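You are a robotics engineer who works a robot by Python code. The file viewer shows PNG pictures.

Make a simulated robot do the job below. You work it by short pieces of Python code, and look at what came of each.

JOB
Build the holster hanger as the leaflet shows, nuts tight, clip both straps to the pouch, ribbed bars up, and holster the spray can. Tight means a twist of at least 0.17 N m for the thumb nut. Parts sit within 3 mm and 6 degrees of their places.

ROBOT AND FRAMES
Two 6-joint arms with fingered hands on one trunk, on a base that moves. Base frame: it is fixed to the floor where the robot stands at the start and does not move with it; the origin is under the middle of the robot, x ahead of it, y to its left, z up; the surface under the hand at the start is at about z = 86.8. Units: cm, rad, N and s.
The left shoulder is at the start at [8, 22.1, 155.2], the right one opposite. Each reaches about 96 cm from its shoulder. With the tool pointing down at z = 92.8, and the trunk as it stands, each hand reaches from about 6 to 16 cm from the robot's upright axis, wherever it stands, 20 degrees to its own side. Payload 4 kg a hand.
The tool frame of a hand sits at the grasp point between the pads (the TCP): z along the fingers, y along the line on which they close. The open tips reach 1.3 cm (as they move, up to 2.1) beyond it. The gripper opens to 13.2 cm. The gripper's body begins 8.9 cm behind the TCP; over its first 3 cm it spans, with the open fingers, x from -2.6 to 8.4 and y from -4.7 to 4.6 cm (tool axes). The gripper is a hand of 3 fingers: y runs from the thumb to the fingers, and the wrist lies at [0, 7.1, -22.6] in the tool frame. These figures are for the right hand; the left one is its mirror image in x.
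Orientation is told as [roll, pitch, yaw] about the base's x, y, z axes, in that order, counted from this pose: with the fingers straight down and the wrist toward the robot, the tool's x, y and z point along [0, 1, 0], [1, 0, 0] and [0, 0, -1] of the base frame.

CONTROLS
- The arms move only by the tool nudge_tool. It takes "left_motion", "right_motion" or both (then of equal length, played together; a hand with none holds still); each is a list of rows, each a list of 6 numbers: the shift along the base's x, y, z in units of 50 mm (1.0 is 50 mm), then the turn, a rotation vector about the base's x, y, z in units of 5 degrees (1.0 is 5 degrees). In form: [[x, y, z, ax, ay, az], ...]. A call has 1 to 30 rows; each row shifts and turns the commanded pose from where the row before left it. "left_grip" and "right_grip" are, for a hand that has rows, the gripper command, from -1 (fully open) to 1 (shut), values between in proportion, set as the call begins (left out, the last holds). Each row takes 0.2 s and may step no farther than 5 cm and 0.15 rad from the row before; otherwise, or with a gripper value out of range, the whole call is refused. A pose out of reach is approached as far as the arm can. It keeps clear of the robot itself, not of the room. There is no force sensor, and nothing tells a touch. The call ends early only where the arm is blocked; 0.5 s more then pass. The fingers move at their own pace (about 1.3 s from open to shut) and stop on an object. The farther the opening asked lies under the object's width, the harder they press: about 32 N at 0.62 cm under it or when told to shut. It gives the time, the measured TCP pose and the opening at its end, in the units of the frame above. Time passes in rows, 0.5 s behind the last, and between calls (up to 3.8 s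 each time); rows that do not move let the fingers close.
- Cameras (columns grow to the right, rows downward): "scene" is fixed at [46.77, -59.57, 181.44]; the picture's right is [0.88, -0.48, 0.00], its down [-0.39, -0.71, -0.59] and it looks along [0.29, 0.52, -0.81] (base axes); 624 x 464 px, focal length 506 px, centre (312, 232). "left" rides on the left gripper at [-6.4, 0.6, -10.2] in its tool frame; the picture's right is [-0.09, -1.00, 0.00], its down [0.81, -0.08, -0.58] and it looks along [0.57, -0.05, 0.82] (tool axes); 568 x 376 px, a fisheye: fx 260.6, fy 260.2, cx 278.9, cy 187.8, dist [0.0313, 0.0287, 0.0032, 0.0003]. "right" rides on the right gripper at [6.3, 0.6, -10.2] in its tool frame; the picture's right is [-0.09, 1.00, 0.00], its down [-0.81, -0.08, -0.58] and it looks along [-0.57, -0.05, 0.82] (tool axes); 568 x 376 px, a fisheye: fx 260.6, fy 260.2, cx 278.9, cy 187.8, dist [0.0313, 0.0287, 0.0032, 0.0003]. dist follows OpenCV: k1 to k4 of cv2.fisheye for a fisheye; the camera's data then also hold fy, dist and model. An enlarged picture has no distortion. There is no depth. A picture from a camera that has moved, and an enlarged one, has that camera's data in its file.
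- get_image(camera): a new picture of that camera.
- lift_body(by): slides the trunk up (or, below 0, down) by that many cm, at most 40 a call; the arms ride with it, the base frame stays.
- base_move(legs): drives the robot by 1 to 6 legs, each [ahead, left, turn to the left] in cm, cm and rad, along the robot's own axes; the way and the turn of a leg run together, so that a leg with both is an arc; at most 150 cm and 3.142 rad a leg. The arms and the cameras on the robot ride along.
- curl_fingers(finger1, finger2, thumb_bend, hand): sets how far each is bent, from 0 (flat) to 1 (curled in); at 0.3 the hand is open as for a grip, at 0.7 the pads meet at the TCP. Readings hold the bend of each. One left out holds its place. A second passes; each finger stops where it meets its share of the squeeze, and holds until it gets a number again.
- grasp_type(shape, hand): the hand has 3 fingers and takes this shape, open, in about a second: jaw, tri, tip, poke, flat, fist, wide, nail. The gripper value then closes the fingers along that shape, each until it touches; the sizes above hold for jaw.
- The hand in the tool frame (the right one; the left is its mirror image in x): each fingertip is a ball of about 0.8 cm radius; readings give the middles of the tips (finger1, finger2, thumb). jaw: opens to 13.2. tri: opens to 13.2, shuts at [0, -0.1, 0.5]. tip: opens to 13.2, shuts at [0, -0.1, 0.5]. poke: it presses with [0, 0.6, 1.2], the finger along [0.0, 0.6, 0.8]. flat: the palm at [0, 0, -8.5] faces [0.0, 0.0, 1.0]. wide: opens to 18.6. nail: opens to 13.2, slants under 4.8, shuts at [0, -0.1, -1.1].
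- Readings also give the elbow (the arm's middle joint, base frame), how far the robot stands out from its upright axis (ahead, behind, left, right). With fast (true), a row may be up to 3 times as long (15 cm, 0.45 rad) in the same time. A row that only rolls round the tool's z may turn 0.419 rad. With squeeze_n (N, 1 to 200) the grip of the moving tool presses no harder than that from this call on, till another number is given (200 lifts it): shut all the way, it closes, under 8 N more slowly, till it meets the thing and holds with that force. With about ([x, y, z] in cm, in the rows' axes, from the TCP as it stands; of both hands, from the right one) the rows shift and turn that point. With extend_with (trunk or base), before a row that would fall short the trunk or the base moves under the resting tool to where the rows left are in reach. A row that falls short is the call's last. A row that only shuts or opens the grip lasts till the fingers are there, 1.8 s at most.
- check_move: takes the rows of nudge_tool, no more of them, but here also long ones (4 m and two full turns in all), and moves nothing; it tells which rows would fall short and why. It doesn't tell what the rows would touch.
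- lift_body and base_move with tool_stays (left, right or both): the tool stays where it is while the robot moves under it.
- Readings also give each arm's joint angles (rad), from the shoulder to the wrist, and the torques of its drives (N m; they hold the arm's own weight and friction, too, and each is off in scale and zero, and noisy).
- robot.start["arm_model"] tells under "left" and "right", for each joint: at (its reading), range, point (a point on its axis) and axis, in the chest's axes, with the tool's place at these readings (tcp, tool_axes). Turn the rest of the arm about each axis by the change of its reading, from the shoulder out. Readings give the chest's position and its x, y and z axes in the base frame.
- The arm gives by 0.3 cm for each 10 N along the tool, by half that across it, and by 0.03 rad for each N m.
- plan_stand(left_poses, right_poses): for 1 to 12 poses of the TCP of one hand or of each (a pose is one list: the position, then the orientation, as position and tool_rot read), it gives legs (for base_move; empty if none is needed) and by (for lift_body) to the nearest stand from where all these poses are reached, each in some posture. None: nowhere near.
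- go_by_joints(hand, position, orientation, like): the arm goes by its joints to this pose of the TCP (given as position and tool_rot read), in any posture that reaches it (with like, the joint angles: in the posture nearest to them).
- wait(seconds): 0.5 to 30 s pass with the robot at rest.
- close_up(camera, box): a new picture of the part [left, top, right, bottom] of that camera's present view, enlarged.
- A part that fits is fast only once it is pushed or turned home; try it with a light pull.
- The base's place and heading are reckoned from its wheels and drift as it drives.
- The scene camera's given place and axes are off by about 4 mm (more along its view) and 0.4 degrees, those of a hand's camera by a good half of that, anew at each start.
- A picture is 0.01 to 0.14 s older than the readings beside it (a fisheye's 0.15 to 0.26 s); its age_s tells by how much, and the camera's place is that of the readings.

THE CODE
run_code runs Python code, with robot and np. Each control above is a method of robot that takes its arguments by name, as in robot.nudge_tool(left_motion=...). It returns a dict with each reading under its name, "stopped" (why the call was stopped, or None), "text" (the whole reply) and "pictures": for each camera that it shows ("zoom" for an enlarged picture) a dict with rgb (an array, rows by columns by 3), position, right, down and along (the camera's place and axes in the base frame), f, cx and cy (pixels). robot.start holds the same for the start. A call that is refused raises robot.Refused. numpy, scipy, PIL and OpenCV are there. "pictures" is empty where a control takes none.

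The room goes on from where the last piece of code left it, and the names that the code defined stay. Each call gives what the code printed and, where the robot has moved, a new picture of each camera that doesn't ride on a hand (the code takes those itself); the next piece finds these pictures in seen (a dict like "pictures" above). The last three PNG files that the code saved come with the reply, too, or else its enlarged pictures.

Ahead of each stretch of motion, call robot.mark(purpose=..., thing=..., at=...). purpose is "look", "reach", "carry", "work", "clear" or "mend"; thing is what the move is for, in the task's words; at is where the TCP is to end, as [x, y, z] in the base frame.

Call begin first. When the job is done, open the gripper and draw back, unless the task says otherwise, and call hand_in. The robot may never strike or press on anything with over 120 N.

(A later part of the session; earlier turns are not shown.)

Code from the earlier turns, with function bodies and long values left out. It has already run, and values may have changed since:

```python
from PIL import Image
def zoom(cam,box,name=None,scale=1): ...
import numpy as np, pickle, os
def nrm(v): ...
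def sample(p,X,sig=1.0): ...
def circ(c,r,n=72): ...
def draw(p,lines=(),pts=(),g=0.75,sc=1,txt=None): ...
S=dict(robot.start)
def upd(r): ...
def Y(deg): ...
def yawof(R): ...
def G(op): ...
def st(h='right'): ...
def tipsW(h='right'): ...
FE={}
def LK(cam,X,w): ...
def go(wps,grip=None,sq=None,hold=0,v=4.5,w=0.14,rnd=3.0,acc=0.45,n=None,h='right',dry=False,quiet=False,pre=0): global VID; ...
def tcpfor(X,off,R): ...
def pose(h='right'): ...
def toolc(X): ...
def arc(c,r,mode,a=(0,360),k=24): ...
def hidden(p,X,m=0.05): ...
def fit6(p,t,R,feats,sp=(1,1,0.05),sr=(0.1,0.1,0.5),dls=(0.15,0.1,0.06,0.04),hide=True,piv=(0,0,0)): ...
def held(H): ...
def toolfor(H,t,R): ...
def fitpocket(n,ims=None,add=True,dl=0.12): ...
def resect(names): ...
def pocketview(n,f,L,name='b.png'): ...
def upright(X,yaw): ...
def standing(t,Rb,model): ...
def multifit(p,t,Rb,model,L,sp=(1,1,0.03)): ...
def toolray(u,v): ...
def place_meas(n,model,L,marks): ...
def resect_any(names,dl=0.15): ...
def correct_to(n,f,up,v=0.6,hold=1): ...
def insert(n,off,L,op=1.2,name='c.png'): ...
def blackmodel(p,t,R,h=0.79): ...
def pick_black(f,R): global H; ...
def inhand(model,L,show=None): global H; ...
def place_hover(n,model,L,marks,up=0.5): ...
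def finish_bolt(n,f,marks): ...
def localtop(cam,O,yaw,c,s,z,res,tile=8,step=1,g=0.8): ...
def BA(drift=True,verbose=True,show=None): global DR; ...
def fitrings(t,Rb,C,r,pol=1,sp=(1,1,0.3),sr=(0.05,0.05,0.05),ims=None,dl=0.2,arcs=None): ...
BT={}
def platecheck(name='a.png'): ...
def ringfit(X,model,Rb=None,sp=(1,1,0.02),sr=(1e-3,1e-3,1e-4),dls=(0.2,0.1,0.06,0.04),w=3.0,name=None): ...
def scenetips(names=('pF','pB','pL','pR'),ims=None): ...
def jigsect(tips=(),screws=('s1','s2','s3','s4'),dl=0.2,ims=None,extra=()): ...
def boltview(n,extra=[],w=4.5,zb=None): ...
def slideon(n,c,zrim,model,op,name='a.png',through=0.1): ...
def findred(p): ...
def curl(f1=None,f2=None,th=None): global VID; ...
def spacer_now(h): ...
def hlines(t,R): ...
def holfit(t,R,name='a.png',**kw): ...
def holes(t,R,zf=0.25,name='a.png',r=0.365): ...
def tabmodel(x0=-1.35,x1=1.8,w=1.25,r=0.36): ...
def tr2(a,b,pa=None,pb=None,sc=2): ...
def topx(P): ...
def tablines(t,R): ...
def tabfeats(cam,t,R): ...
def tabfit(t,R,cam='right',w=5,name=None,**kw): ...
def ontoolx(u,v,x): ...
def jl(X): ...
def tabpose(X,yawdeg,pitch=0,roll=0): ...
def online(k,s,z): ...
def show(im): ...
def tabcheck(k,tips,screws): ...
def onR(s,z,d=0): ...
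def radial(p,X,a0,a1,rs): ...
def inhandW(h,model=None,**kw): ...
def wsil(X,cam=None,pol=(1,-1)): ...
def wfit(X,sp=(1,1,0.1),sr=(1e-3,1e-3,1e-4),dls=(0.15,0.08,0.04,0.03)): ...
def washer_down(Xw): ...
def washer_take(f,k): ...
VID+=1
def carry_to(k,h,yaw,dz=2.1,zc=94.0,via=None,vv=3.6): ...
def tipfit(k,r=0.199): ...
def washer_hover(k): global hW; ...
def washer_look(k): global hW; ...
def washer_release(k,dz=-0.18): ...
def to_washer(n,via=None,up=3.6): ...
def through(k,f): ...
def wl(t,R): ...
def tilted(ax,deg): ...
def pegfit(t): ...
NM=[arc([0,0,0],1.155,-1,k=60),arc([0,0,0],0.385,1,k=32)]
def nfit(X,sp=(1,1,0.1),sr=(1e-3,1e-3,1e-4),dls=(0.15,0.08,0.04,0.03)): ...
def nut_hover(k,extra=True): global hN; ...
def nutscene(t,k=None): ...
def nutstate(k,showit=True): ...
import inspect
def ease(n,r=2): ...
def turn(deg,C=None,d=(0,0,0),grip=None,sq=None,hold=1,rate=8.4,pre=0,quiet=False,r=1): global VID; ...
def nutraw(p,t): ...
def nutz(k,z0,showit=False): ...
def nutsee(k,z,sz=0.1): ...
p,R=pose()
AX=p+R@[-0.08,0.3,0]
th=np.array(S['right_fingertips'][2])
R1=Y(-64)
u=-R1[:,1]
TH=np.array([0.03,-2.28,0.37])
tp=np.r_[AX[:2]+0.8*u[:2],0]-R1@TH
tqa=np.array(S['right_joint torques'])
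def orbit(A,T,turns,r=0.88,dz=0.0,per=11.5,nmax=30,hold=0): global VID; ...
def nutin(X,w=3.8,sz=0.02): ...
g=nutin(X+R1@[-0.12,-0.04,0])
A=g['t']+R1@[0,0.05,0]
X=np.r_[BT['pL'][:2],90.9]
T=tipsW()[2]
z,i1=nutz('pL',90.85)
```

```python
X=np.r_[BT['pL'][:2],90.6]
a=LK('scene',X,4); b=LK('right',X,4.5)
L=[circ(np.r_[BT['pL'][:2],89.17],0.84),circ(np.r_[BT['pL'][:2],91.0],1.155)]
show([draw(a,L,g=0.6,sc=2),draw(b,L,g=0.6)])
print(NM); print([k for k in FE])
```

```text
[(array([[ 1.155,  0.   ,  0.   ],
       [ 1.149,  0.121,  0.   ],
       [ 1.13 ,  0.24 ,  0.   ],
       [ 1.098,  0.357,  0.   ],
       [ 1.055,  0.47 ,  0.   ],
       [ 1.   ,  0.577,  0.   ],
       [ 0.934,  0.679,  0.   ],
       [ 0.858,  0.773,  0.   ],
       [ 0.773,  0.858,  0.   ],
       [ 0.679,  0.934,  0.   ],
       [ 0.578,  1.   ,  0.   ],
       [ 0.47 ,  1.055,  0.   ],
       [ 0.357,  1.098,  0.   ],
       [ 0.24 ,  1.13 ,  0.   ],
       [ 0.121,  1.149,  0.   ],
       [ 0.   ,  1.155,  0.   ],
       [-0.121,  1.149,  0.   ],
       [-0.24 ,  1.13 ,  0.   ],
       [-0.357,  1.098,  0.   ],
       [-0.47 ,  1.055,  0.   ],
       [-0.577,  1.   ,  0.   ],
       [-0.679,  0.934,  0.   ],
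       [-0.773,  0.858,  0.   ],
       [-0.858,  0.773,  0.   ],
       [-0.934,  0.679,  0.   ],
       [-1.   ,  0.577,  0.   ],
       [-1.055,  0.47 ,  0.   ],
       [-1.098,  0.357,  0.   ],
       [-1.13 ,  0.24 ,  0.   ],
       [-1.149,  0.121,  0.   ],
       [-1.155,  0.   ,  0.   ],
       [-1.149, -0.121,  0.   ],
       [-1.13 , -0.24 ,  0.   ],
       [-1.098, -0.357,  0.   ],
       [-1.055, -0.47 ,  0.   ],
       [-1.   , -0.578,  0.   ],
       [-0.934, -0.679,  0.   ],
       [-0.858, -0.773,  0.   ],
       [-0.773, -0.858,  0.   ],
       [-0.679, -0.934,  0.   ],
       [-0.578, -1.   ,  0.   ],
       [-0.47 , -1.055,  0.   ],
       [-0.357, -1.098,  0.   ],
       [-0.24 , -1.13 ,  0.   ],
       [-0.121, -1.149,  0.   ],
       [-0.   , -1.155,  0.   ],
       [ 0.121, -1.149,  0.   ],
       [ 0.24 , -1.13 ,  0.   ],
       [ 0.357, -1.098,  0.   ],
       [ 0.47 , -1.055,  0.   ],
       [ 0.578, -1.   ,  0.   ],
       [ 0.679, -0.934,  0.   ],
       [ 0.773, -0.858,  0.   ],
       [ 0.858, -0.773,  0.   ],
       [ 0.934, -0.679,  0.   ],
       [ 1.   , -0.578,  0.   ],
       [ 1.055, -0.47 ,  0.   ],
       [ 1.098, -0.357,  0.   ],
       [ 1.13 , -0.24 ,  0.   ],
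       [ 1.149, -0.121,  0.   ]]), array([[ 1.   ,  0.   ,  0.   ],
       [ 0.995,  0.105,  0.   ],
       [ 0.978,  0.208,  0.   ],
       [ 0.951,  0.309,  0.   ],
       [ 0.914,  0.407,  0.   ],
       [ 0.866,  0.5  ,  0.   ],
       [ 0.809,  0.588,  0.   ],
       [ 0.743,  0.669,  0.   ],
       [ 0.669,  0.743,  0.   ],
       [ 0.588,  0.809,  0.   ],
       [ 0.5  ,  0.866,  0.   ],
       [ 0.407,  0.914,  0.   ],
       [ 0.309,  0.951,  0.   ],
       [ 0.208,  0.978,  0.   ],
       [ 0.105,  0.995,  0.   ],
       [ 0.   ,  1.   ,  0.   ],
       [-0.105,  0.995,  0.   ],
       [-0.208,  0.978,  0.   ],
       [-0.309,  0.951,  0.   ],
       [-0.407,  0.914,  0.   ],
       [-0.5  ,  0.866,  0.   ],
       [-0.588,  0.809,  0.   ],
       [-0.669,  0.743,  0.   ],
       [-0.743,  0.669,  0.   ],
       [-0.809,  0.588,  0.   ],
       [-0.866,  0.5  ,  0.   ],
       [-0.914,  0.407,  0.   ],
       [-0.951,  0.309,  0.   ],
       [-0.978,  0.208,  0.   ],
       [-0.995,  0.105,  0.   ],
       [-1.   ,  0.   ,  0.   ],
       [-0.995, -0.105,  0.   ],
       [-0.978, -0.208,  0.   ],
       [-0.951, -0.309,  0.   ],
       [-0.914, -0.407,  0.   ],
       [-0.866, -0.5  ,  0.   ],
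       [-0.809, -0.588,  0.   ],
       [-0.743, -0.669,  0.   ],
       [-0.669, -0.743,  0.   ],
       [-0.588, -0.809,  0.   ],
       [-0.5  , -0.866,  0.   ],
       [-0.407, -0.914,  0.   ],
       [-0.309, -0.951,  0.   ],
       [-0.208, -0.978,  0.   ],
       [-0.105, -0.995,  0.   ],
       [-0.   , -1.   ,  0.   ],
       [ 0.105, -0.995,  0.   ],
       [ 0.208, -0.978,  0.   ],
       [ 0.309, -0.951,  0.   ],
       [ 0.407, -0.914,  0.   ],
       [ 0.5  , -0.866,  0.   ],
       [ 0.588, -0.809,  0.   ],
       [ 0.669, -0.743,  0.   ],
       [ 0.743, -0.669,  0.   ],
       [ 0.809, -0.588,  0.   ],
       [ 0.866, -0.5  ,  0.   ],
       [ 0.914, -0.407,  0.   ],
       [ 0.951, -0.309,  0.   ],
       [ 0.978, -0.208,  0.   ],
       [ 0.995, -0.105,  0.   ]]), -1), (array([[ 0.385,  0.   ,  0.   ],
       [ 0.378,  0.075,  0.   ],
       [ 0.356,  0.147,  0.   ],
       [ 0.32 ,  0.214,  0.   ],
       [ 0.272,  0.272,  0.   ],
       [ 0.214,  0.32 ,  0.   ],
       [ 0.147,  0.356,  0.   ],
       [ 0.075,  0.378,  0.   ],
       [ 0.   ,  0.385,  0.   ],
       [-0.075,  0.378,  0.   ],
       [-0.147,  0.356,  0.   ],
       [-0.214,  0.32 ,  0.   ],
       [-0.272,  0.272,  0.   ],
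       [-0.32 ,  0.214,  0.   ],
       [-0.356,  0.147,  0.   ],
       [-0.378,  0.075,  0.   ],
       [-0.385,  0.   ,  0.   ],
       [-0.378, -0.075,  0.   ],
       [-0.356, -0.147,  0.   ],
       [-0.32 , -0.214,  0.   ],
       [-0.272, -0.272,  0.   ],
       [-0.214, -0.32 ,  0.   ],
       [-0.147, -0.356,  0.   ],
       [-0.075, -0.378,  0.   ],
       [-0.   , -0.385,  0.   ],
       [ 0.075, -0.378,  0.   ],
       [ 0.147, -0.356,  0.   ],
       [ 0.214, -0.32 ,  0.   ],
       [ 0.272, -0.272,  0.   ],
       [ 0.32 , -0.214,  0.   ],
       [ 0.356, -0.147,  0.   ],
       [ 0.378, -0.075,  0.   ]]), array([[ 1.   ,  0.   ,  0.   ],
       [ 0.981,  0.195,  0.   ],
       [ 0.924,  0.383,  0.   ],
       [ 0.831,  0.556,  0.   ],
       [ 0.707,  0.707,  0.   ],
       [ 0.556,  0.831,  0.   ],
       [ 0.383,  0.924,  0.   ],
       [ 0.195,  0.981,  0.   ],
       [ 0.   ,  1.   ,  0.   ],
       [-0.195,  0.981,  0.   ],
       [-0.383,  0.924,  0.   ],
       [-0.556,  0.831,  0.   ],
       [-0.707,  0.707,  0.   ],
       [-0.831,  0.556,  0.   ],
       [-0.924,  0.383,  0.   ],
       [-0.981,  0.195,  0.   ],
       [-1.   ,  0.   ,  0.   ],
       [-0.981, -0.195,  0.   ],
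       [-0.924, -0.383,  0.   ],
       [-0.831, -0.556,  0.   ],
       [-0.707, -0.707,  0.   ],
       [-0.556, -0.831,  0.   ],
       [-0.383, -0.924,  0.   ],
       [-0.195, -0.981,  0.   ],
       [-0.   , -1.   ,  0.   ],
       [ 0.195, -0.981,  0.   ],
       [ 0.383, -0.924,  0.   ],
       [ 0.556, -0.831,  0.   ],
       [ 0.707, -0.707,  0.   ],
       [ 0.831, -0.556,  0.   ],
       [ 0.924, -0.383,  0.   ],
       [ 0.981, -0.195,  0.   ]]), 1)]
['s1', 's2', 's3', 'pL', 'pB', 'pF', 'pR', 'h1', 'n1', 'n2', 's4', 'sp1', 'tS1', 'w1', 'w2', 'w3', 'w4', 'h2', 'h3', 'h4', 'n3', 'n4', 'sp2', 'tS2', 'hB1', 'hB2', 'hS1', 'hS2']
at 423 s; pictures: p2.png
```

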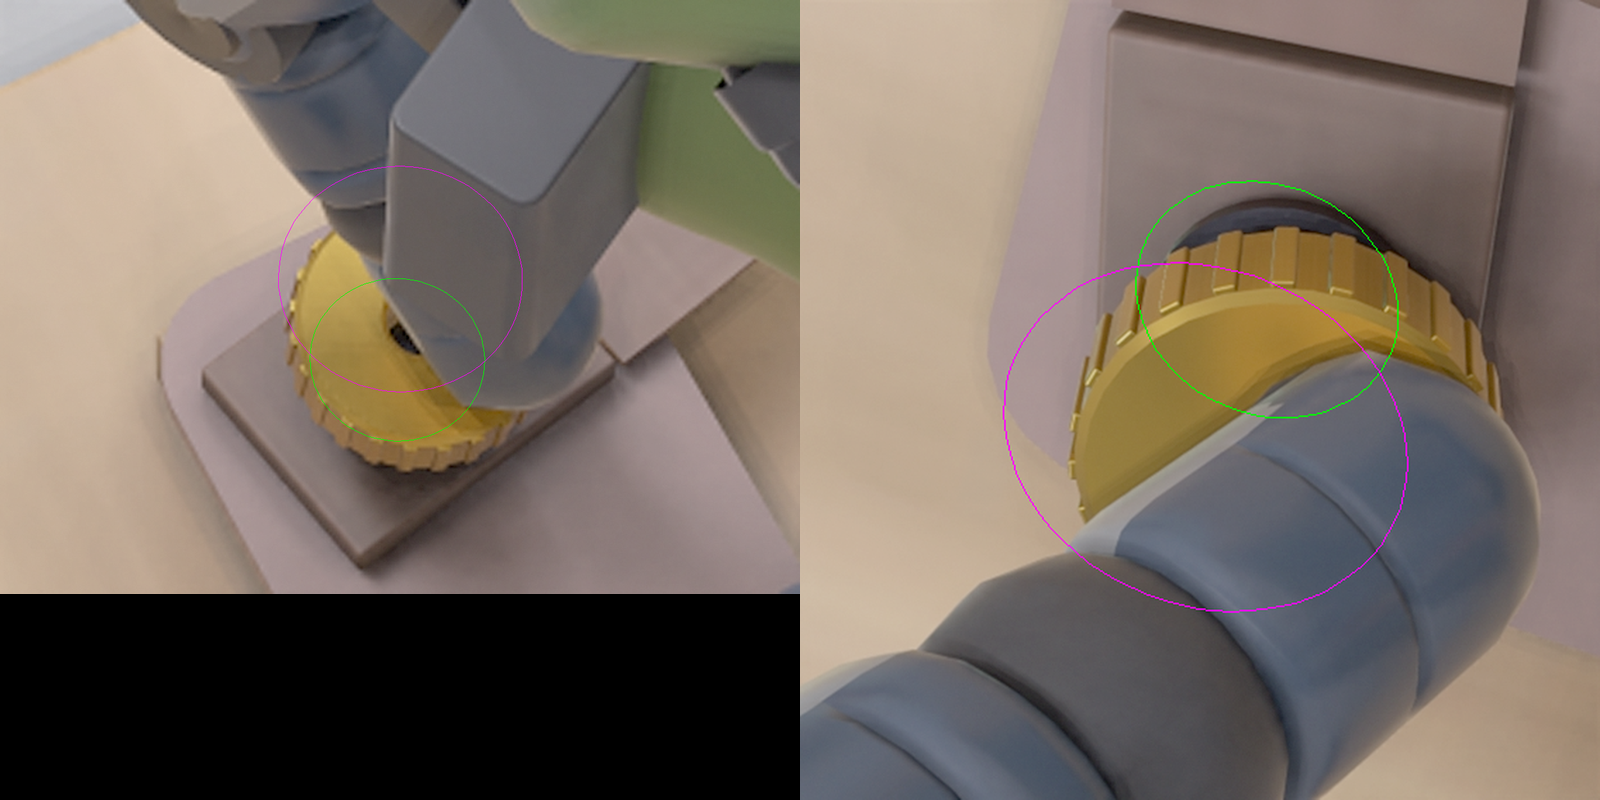

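```python
a=zoom('scene',[455,160,535,220]); b=zoom('scene',[515,295,624,385]); c=zoom('scene',[495,195,575,255]); d=zoom('scene',[500,340,610,430])
show([Image.fromarray(x['rgb']) for x in(a,c,b,d)])
```

```text
at 423 s; pictures: p3.png
```

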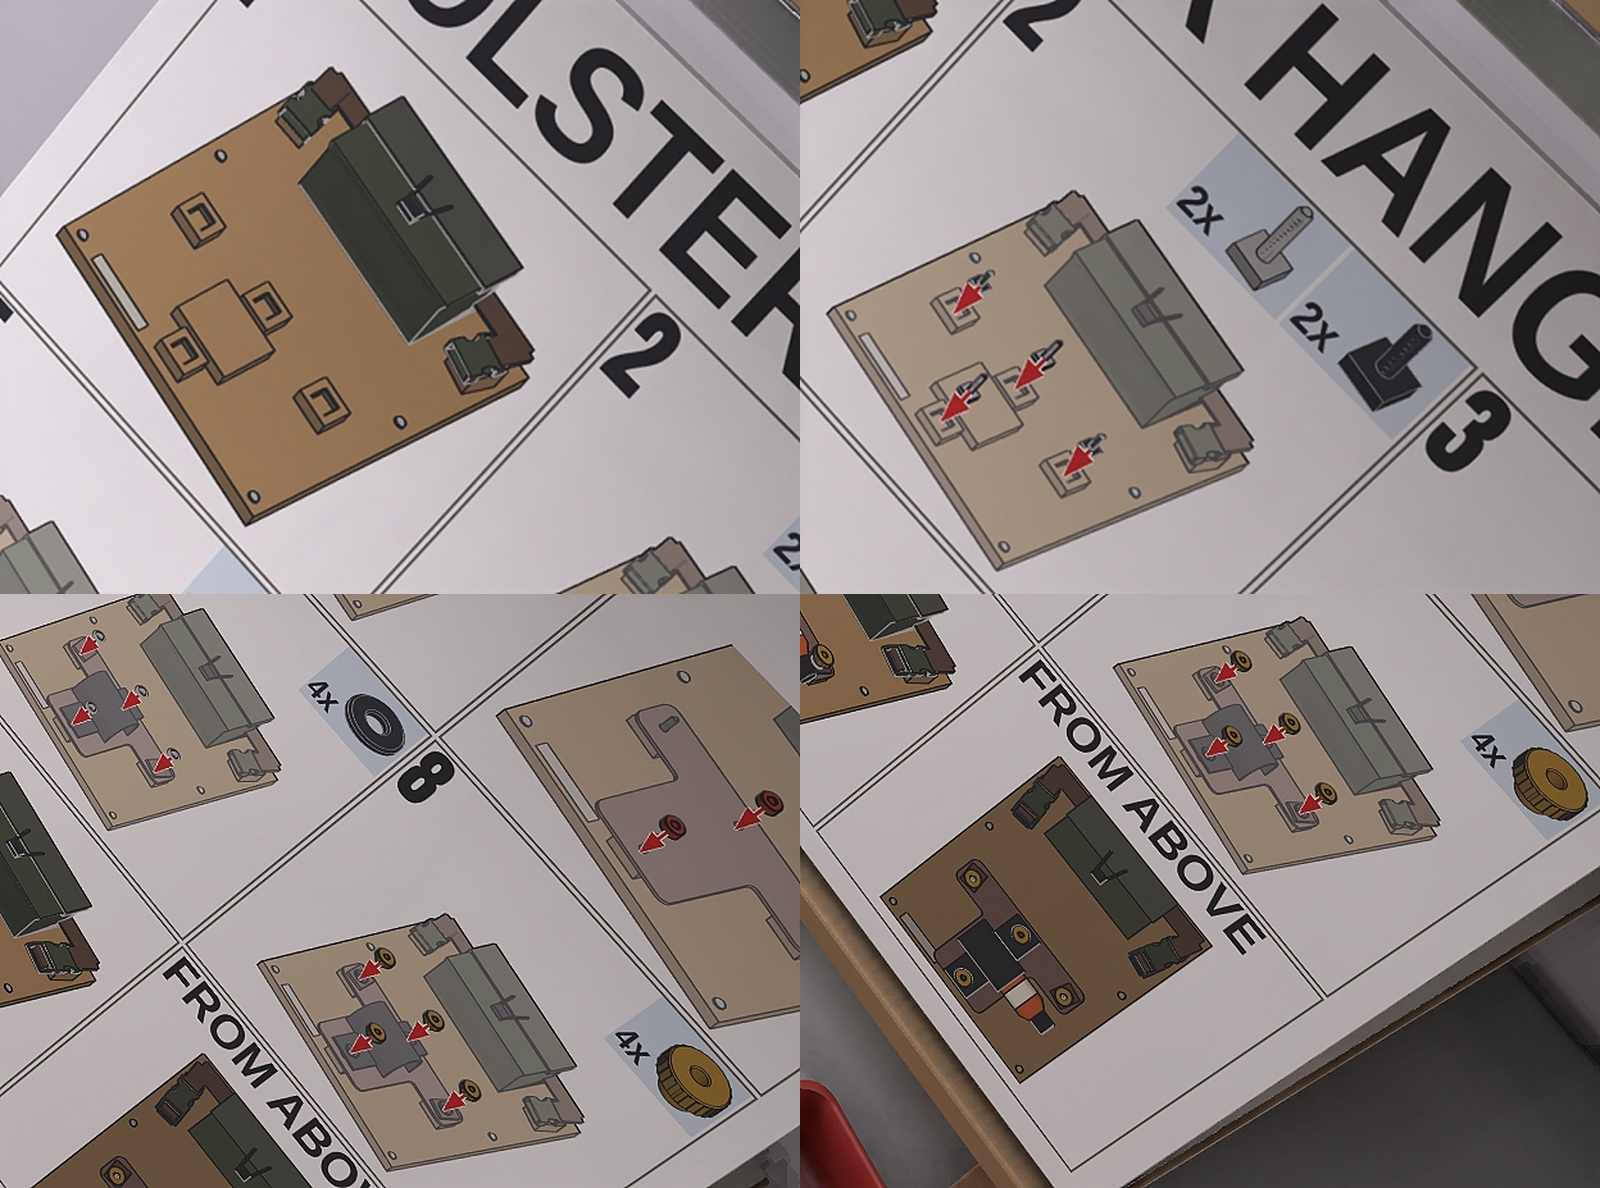

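```python
p,R=pose(); R1=Y(-58); tp=np.r_[BT['pL'][:2]+[-0.08,0.05],92.75]-R1@[0,0.3,0]
robot.mark(purpose='work',thing='thumb nut',at=tp.tolist())
go([(p+[-0.08,0.45,0.05],R),(p+[-0.2,0.8,0.6],R),(tp,R1)],v=[0.3,0.5,1.2],rnd=0.3,hold=1)
z,i1=nutz('pL',90.85); X=np.r_[BT['pL'][:2],z]
show([draw(LK('right',X-[0,0,0.4],5),[circ(X,1.155),circ(np.r_[X[:2],89.17],0.84)],g=0.6),i1])
```

```text
rows 8 margin -0.02 can 31.6 right hand would fall short: row 7 (row 7: joint 5 at its end (1 is at the shoulder); short by 0.4 cm and 0.017 rad; no clear posture reaches the last pose from here; it does with the base -7.1 cm ahead and -7.1 to the left; it does with the tool turned by [0.14, -0.227, 0.0] rad about the base axes
Traceback (most recent call last):
  File "code222", line 4, in <module>
    go([(p+[-0.08,0.45,0.05],R),(p+[-0.2,0.8,0.6],R),(tp,R1)],v=[0.3,0.5,1.2],rnd=0.3,hold=1)
    ~~^^^^^^^^^^^^^^^^^^^^^^^^^^^^^^^^^^^^^^^^^^^^^^^^^^^^^^^^^^^^^^^^^^^^^^^^^^^^^^^^^^^^^^^
  File "code28", line 23, in go
    assert 'every row' in ck and cl>0.5 and len(rows)<=30,'not safe'
           ^^^^^^^^^^^^^^^^^^^^^^^^^^^^^^^^^^^^^^^^^^^^^^
AssertionError: not safe
at 423 s; pictures: scene
```

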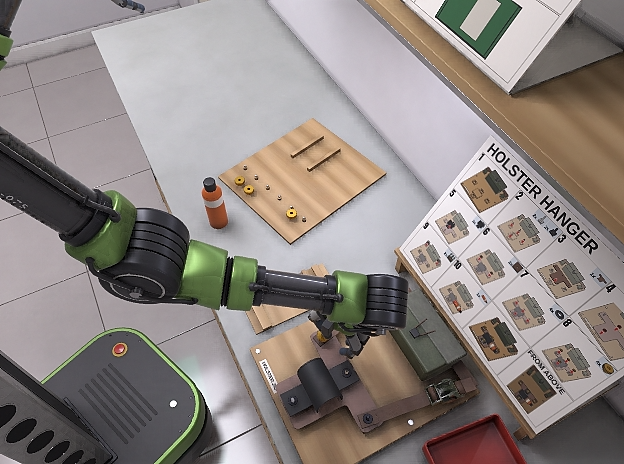

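```python
p,R=pose(); R1=Y(-68); tp=np.r_[BT['pL'][:2]+[-0.08,0.05],92.7]-R1@[0,0.3,0]
go([(p+[-0.08,0.45,0.05],R),(p+[-0.2,0.8,0.55],R),(tp,R1)],v=[0.3,0.5,1.2],rnd=0.3,hold=1)
z,i1=nutz('pL',90.85); X=np.r_[BT['pL'][:2],z]
show([draw(LK('right',X-[0,0,0.4],5),[circ(X,1.155),circ(np.r_[X[:2],89.17],0.84)],g=0.6),i1])
```

```text
rows 8 margin 0.04 can 31.6 every row is in reach
t=425.2 at [ 68.3   -24.03   92.421] err [-0.113 -0.106 -0.279] rot err [-0.48 -0.08  0.1 ] yaw -67.9 open 2.87 chest z 158.47
nut z 90.918 side 0.100 res 0.0059
at 425 s; pictures: scene, p4.png
```

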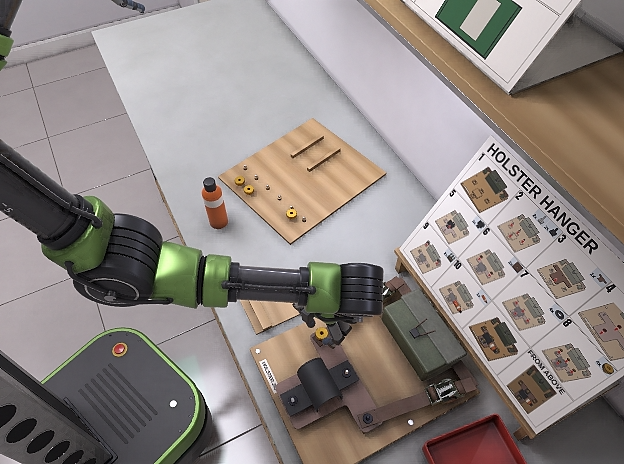

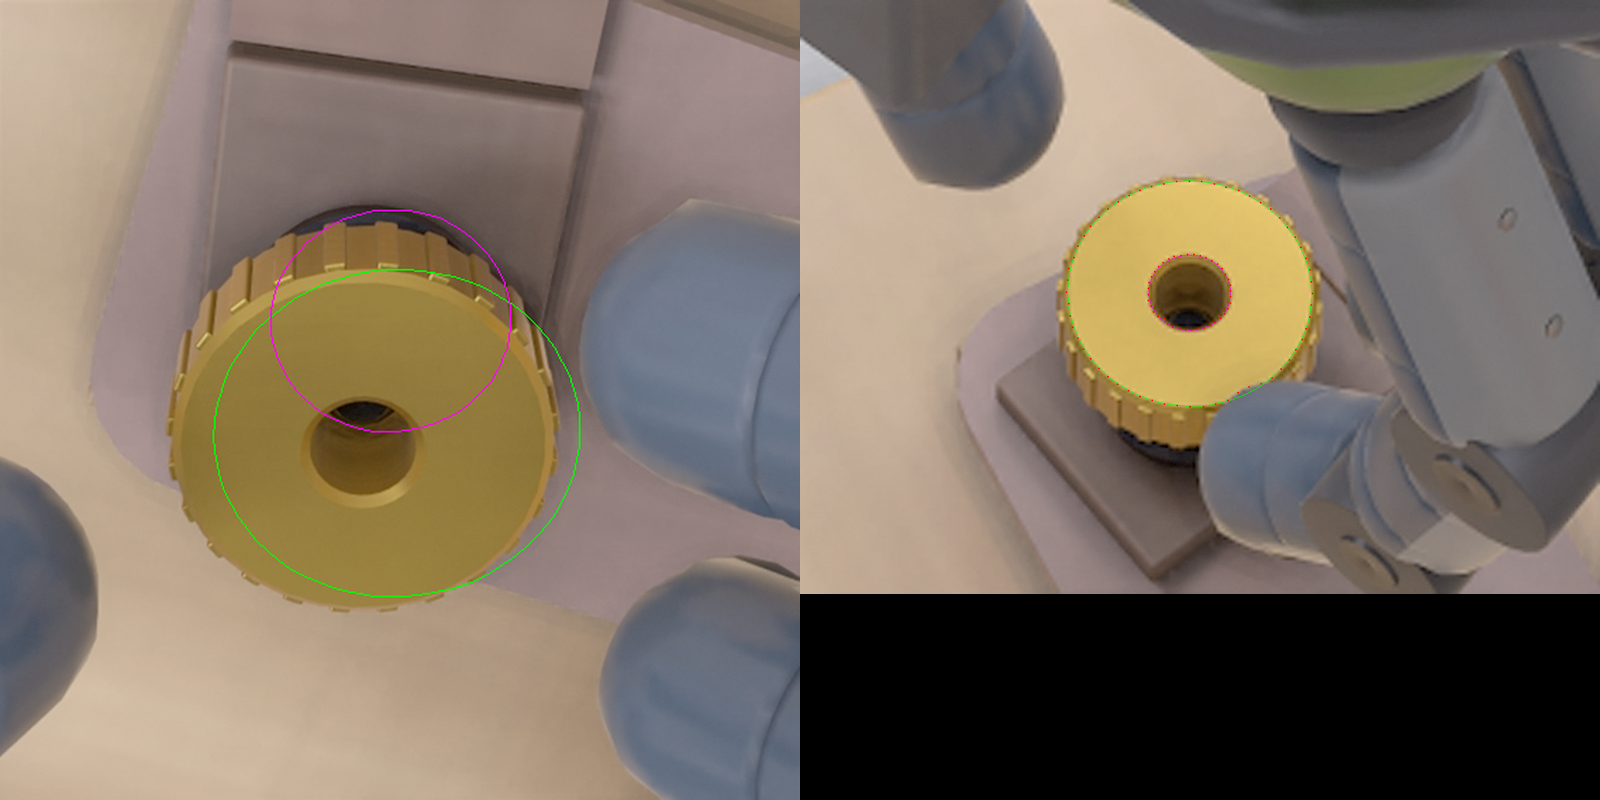

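```python
jigsect(tips=['pF','pB','pR'])
X=np.r_[BT['pL'][:2],90.9]
a=LK('right',X+R1@[-0.1,-0.2,0],1.5); b=LK('scene',X,1.5)
show([draw(a,[],g=0.5),draw(b,[],g=0.5,sc=2)])
```

```text
   pF [0.028 0.065] res 0.002
   pR [-0.002 -0.054] res 0.008
   s1 [-0.002 -0.009] res 0.007
   s3 [ 0.023 -0.037] res 0.009
   s4 [0.013 0.029] res 0.008
jigsect [ 0.01  -0.104 -0.006] [0.1  0.11 0.08] res [0.048 0.038 0.011 0.006]
at 425 s; pictures: p5.png
```

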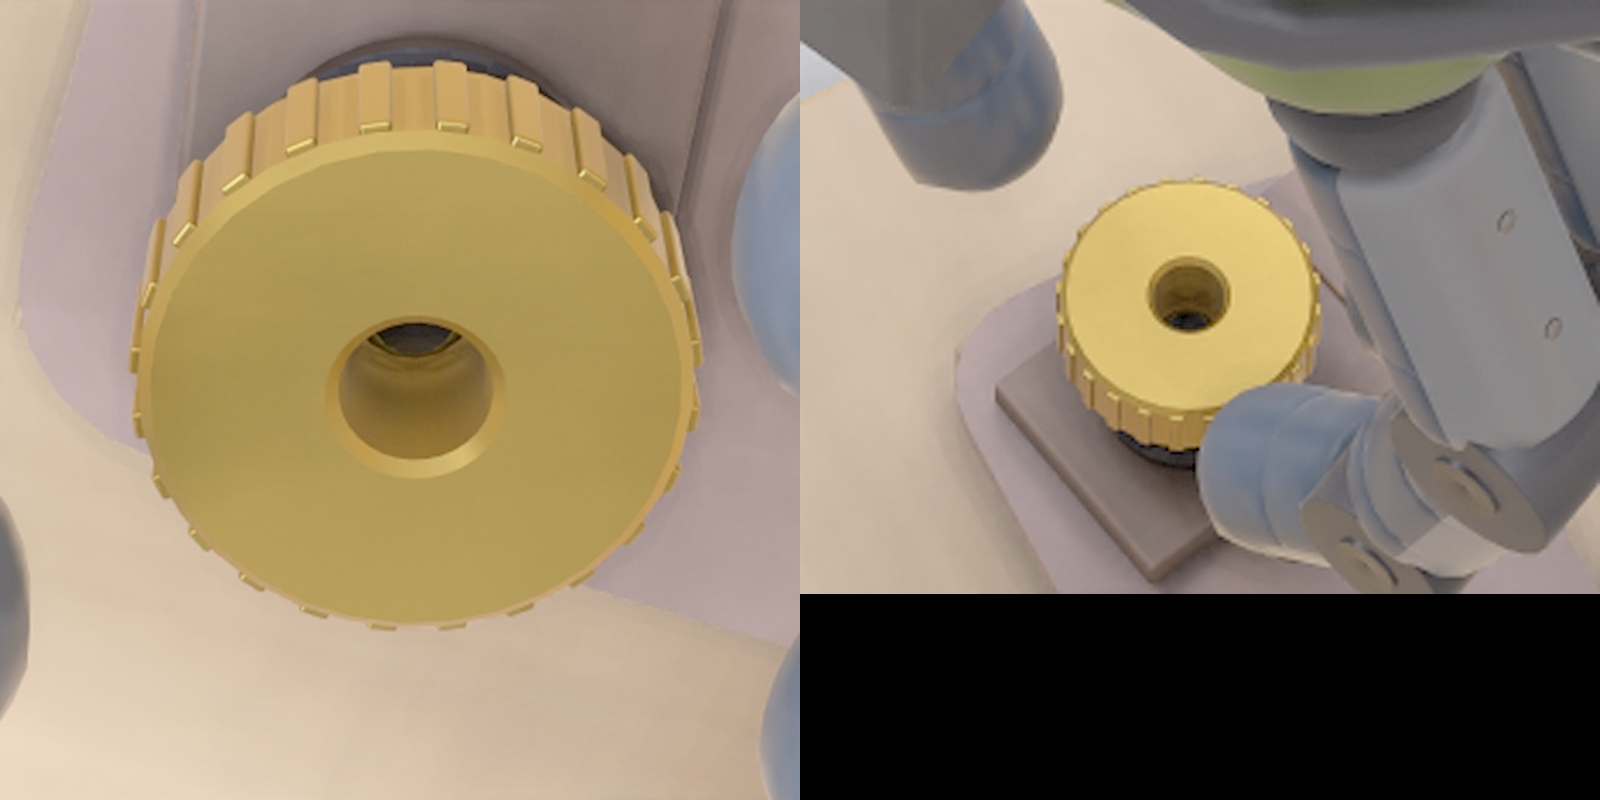

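```python
def nutfit(X,sz=0.05,w=3.6):
    X=np.array(X,float); p=LK('right',X,w); out=[]
    for pol in((-1,1),(1,-1),(0,0)):
      for dx in((0,0),(0.08,0),(-0.08,0),(0,0.08),(0,-0.08)):
        g=fit6(p,X+[dx[0],dx[1],0],np.eye(3),[arc([0,0,0],1.155,pol[0],k=60),arc([0,0,0],0.385,pol[1],k=40)],sp=(1,1,sz),sr=(1e-4,1e-4,1e-4),dls=(0.06,0.04,0.025,0.02))
        t=g['t']; sc=0
        for P,N,m in(arc([0,0,0],1.155,0,k=90),arc([0,0,0],0.385,0,k=60)):
            Xs=P+t; ok=~hidden(p,Xs)
            if ok.any():
                d=np.abs(np.nan_to_num(sample(p,(Xs+0.015*N)[:,None],1.0)-sample(p,(Xs-0.015*N)[:,None],1.0))).sum(-1)[:,0]; sc+=np.mean(np.sqrt(d[ok]))
        out.append((sc,g))
    g=max(out,key=lambda a:a[0])[1]; t=g['t']
    # depth of the bolt's tip
    u=nrm(np.r_[(t-p['position'])[:2],0]); a0=np.degrees(np.arctan2(u[1],u[0])); P,N,_=arc([0,0,0],0.199,0,a=(a0-30,a0+30),k=9)
    ds=np.arange(0.3,1.2,0.005); v=[]
    for d in ds:
        Xs=P+t-[0,0,d]; v.append((sample(p,(Xs+0.015*N)[:,None],1.0)-sample(p,(Xs-0.015*N)[:,None],1.0))[...,:2].sum())
    d=ds[int(np.nanargmax(v))]
    print('nut',t,'in tool',toolc(t),'res %.4f'%g['res'],'tip depth %.3f'%d)
    g['d']=d; g['im']=draw(p,[circ(t,1.155),circ(t,0.385),P+t-[0,0,d]],g=0.55); return g
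g=nutfit(np.r_[BT['pL'][:2],90.8]+R1@[-0.03,-0.1,0]); show(g['im'])
```

```text
nut [ 68.442 -24.176  90.859] in tool [0.11  0.079 1.556] res 0.0062 tip depth 0.785
at 425 s; pictures: p6.png
```

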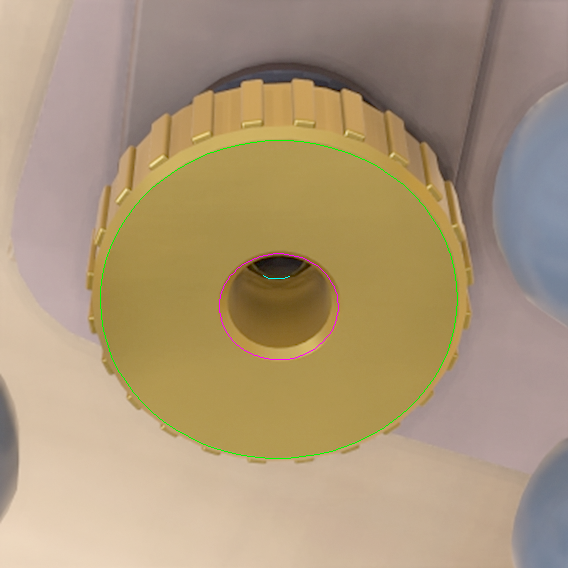

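```python
NO=np.array([0,0.28,-0.05]); R1=Y(-54); tp=tcpfor(g['t'],NO,R1)
robot.mark(purpose='work',thing='thumb nut',at=tp.tolist())
p,R=pose()
go([(np.r_[tp[:2],p[2]-0.3],Y(-63)),(tp,R1)],v=[0.5,0.7],rnd=0.2,hold=1)
g=nutfit(pose()[0]+pose()[1]@NO); show(g['im']); st()
```

```text
rows 6 margin 0.02 can 31.5 every row is in reach
t=426.6 at [ 68.279 -23.869  90.853] err [0.002 0.08  0.044] rot err [ 0.28  0.21 -0.1 ] yaw -54.1 open 2.85 chest z 158.47
nut [ 68.446 -24.245  90.907] in tool [-0.085  0.403 -0.056] res 0.0056 tip depth 0.830
t=426.6 [ 68.279 -23.869  90.853] rpy [  0.     0.34 -54.03] open 2.85 tips [[1.14, 2.2, 0.53], [-1.24, 2.31, 0.52], [-0.03, -2.3, 0.42]] bend [0.61, 0.61, 0.62] chest [14.79, 10.96, 158.47]
at 427 s; pictures: scene, p7.png
```

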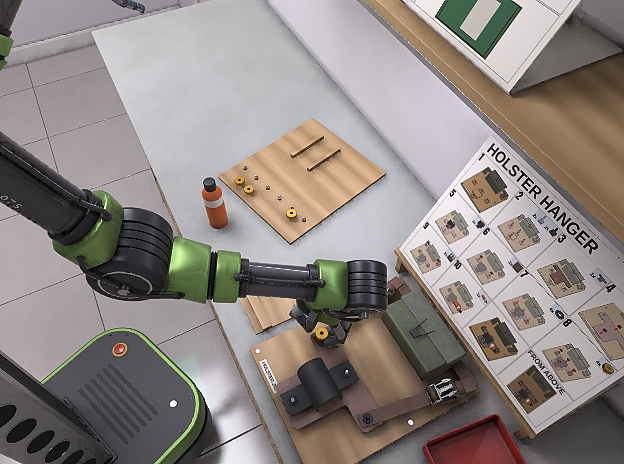

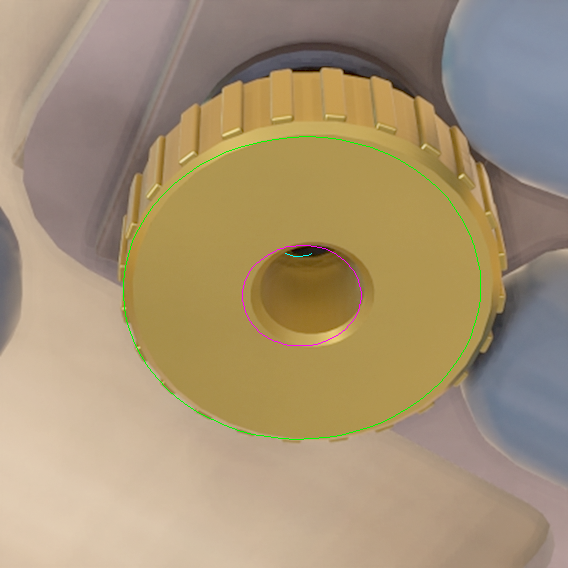

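```python
src=inspect.getsource(nutfit).replace("for dx in((0,0),(0.08,0),(-0.08,0),(0,0.08),(0,-0.08)):","for dx in [(a,b) for a in(-.2,-.1,0,.1,.2) for b in(-.2,-.1,0,.1,.2)]:").replace("for pol in((-1,1),(1,-1),(0,0)):","for pol in((-1,1),(1,-1)):").replace("dls=(0.06,0.04,0.025,0.02)","dls=(0.06,0.03,0.02)")
exec(src); NUTFIT_SRC=src
import time; t0=time.time(); g=nutfit(pose()[0]+pose()[1]@NO); print(time.time()-t0); i0=g['im']
tq_a=np.array(S['right_joint torques'])
turn(-143,C=g['t'],d=(0,0,-0.04),grip=1,sq=10,pre=3)
g=nutfit(pose()[0]+pose()[1]@[0,0.4,-0.05]); show([i0,g['im']]); st()
```

```text
nut [ 68.505 -24.29   90.935] in tool [-0.063  0.473 -0.085] res 0.0037 tip depth 0.805
6.764220714569092
t=432.5 [ 68.849 -24.468  90.751] yaw 163.1 open 1.64 tq [-0.47, 9.29, -0.33, 7.91, 0.25, 0.99, 0.07] q [0.778, -0.037, 0.0, 1.501, 0.131, -0.771, 2.939] chest 158.42
nut [ 68.586 -24.064  90.808] in tool [-0.31   0.368 -0.058] res 0.0067 tip depth 0.705
t=432.5 [ 68.849 -24.468  90.751] rpy [ -0.06   0.11 163.12] open 1.64 tips [[1.18, 1.43, 0.59], [-1.31, 1.93, 0.53], [0.02, -1.49, 0.47]] bend [0.66, 0.63, 0.66] chest [14.52, 11.03, 158.42]
at 433 s; pictures: scene, p8.png
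```

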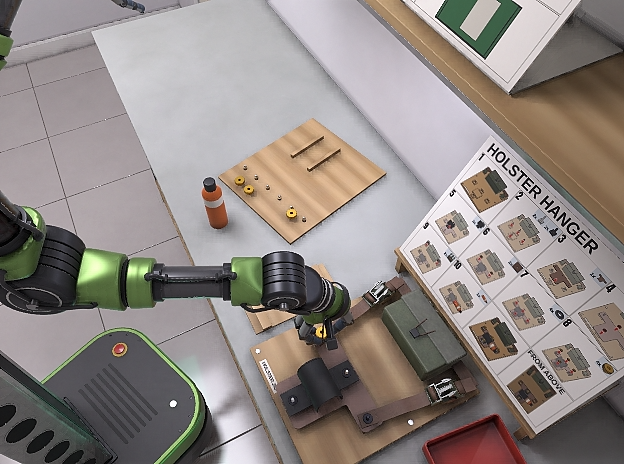

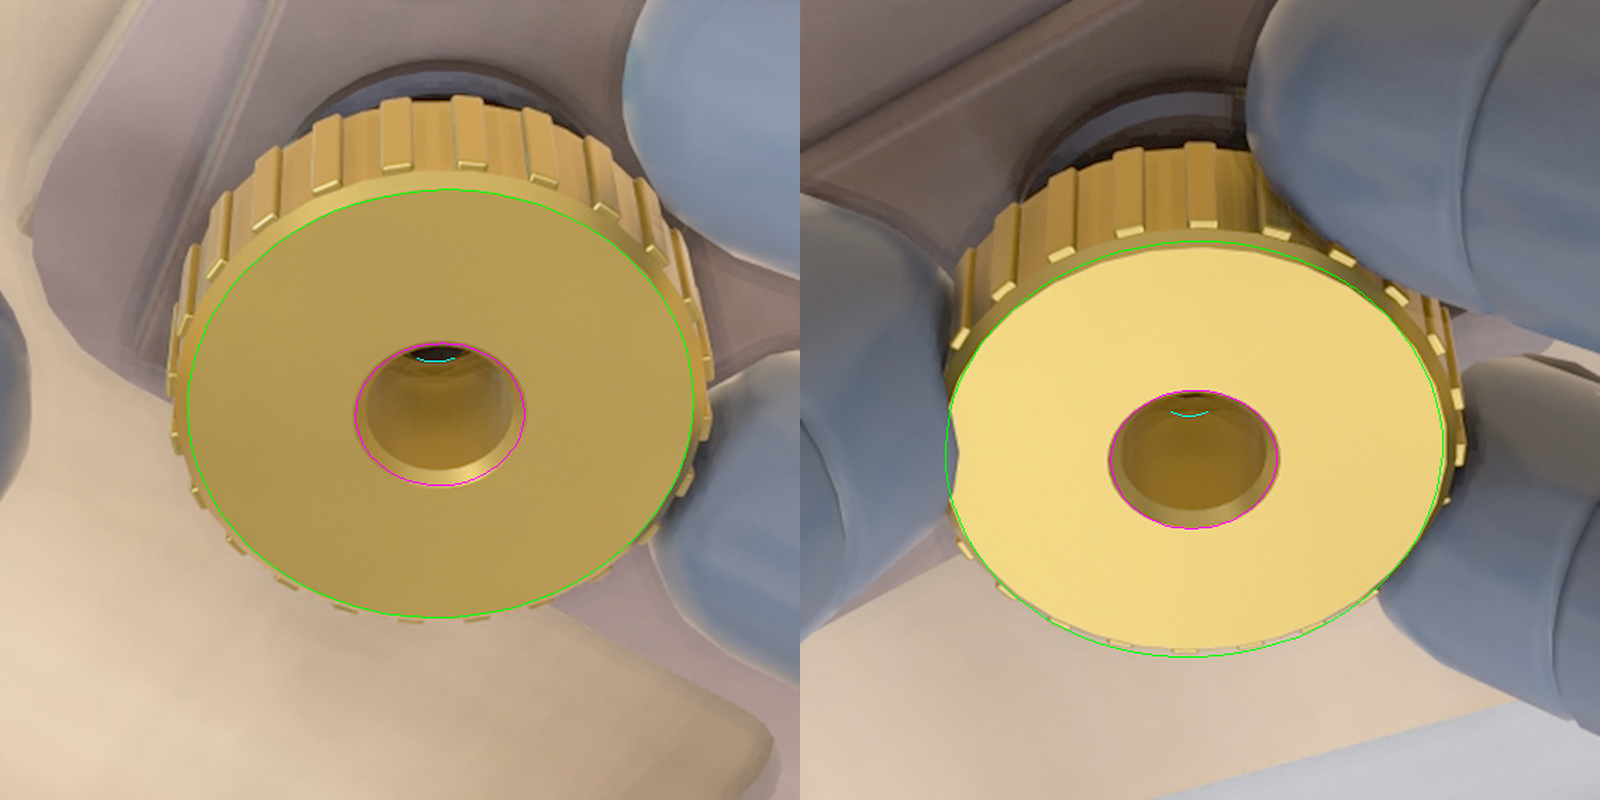

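```python
def ribphase(t,w=3.6):
    """angle of the knurl's ribs about the nut's axis, modulo 15 degrees (base frame)"""
    p=LK('right',t,w); u=(p['position']-t)[:2]; a0=np.arctan2(u[1],u[0]); a=a0+np.radians(np.arange(-37.5,37.5,0.25))
    X=t+np.c_[1.255*np.cos(a),1.255*np.sin(a),-0.14+0*a]; v=0
    for dz in(-0.03,0,0.03): v=v+np.nan_to_num(sample(p,(X+[0,0,dz])[:,None],1.0))[:,0,:].sum(-1)
    v=v-np.polyval(np.polyfit(a-a0,v,2),a-a0); c=(v*np.exp(1j*24*a)).sum()
    return np.degrees(np.angle(c))/24%15,abs(c)/np.abs(v).sum()
p,R=pose(); Cc=p+R@[-0.06,0.47,0]
turn(143,C=Cc,d=Y(-54)@[-0.06,0.19,0]+[0,0,0.0],grip=G(2.9),sq=200,pre=2)
g=nutfit(pose()[0]+pose()[1]@NO); z,i1=nutz('pL',90.8); show([g['im'],i1]); print(ribphase(g['t']))
```

```text
t=438.2 [ 68.244 -23.946  90.827] yaw -54.1 open 2.89 tq [-0.07, 12.78, -0.5, 5.8, 0.05, -0.74, -0.18] q [0.827, 0.332, 0.0, 1.031, 0.321, -1.988, 0.492] chest 158.45
nut [ 68.492 -24.213  90.908] in tool [ 0.044  0.362 -0.081] res 0.0053 tip depth 0.775
nut z 90.869 side 0.051 res 0.0056
(np.float64(7.757923997036951), np.float64(0.24374127036724974))
at 438 s; pictures: scene, p9.png
```

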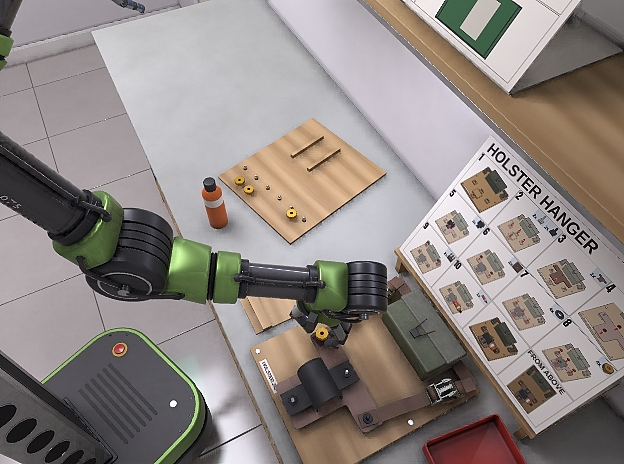

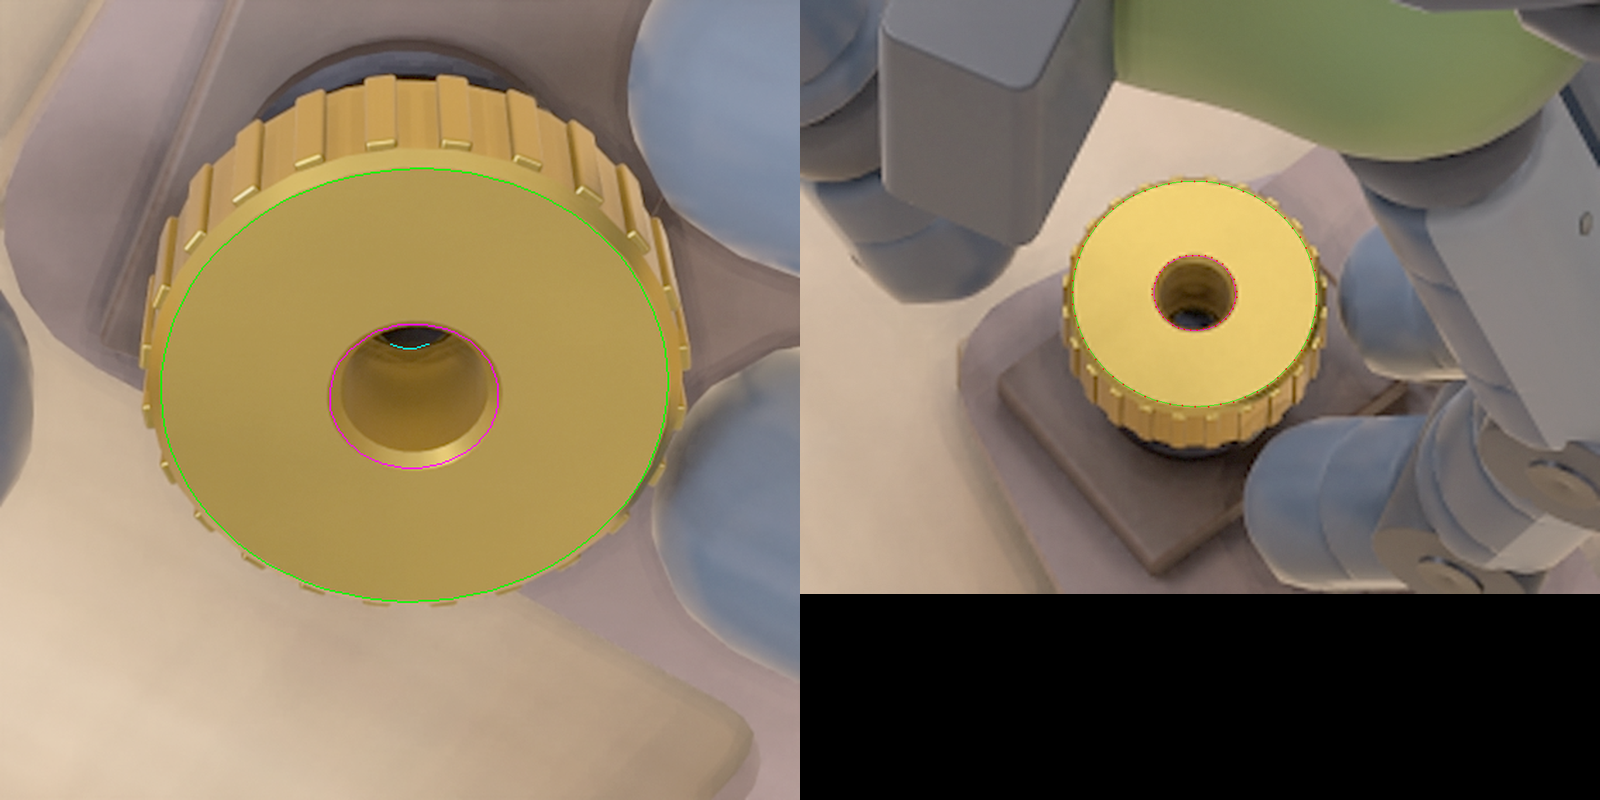

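```python
def ph(g):
    a,q=ribphase(g['t']); y=yawof(pose()[1]); return 'rib %.1f in hand %.1f (q %.2f)'%(a,(a-y)%15,q)
print(ph(g)); i0=g['im']
turn(-143,C=g['t']+pose()[1]@[-0.02,-0.03,0],d=(0,0,-0.04),grip=1,sq=12,pre=3)
g=nutfit(pose()[0]+pose()[1]@[0,0.3,-0.05]); show([i0,g['im']]); st(); print(ph(g))
```

```text
rib 7.8 in hand 1.9 (q 0.24)
t=443.8 [ 68.767 -24.392  90.849] yaw 163.2 open 1.79 tq [-0.32, 8.9, -0.69, 7.2, -0.04, 0.46, -0.12] q [0.777, -0.038, 0.0, 1.504, 0.134, -0.778, 2.939] chest 158.54
nut [ 68.493 -24.366  90.972] in tool [ 0.054  0.271 -0.122] res 0.0059 tip depth 0.730
t=443.8 [ 68.767 -24.392  90.849] rpy [ -0.29  -0.29 163.12] open 1.79 tips [[1.18, 1.72, 0.57], [-1.23, 1.63, 0.5], [-0.04, -1.61, 0.33]] bend [0.65, 0.65, 0.65] chest [14.8, 11.01, 158.54]
rib 9.8 in hand 11.7 (q 0.24)
at 444 s; pictures: scene, p10.png
```

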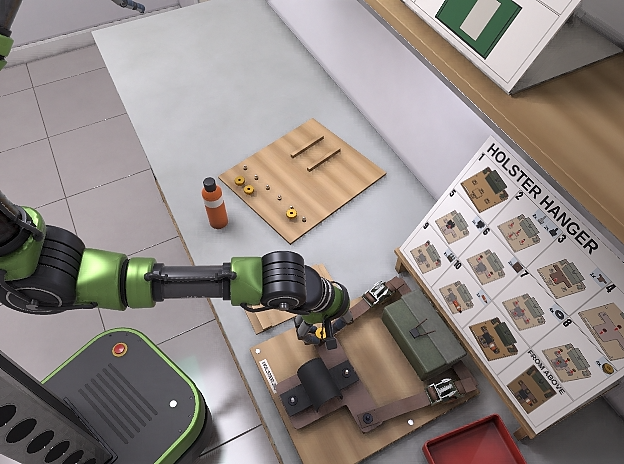

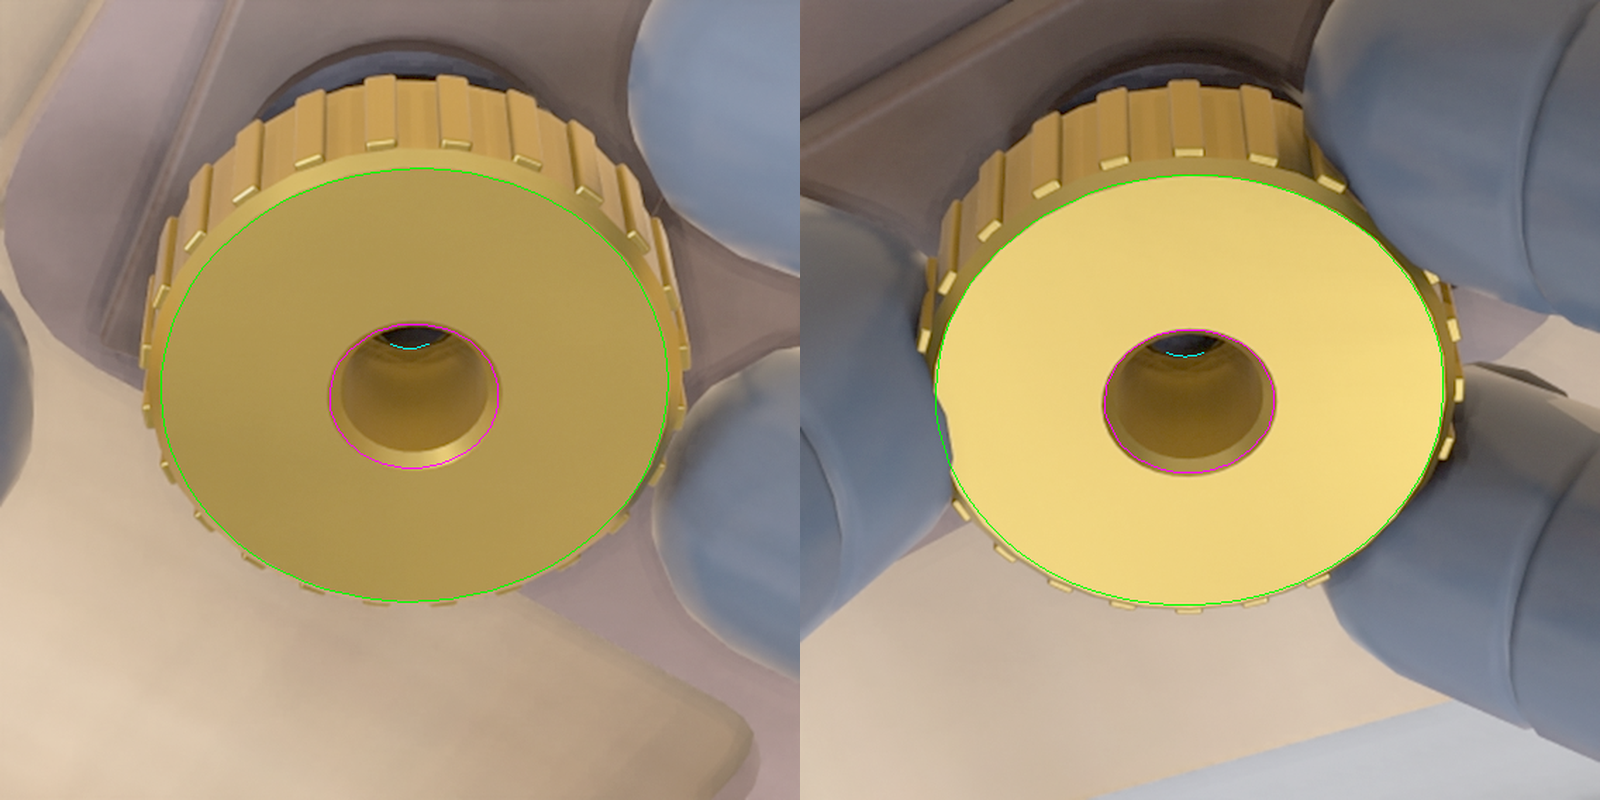

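```python
def back(deg,o=(0,0.3),d=(0,0,0),op=2.9):
    p,R=pose(); turn(deg,C=p+R@[o[0],o[1],0],d=d,grip=G(op),sq=200,pre=2)
def peek(o=(0,0.3,-0.05)):
    p,R=pose(); g=nutfit(p+R@o); print(ph(g),'tips',S['right_fingertips']); return g
back(143,o=(0.02,0.33)); g=peek(); i0=g['im']
o=toolc(g['t'])
if abs(o[0])<0.13 and abs(o[1]-0.3)<0.16:
    turn(-143,C=g['t']+pose()[1]@[-o[0]/2,(0.3-o[1])/2,0],d=(0,0,-0.04),grip=1,sq=12,pre=3); g=peek()
show([i0,g['im']])
```

```text
t=449.6 [ 68.211 -24.044  90.861] yaw -54.1 open 2.93 tq [-0.05, 14.83, -0.47, 6.5, 0.21, -0.72, -0.01] q [0.829, 0.33, 0.0, 1.031, 0.319, -1.988, 0.49] chest 158.54
nut [ 68.509 -24.283  90.947] in tool [ 0.102  0.368 -0.087] res 0.0042 tip depth 0.725
rib 9.4 in hand 3.5 (q 0.32) tips [[1.2, 2.27, 0.54], [-1.16, 2.21, 0.47], [-0.03, -2.35, 0.48]]
t=455.5 [ 68.788 -24.207  90.826] yaw 162.9 open 1.63 tq [-0.58, 8.72, -0.46, 8.23, 0.29, 0.82, 0.01] q [0.771, -0.042, 0.0, 1.506, 0.12, -0.773, 2.953] chest 158.54
nut [ 68.498 -24.161  90.889] in tool [ 0.042  0.29  -0.062] res 0.0060 tip depth 0.710
rib 6.2 in hand 8.3 (q 0.41) tips [[1.15, 1.74, 0.51], [-1.2, 1.55, 0.43], [0.02, -1.59, 0.38]]
at 455 s; pictures: scene, p11.png
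```

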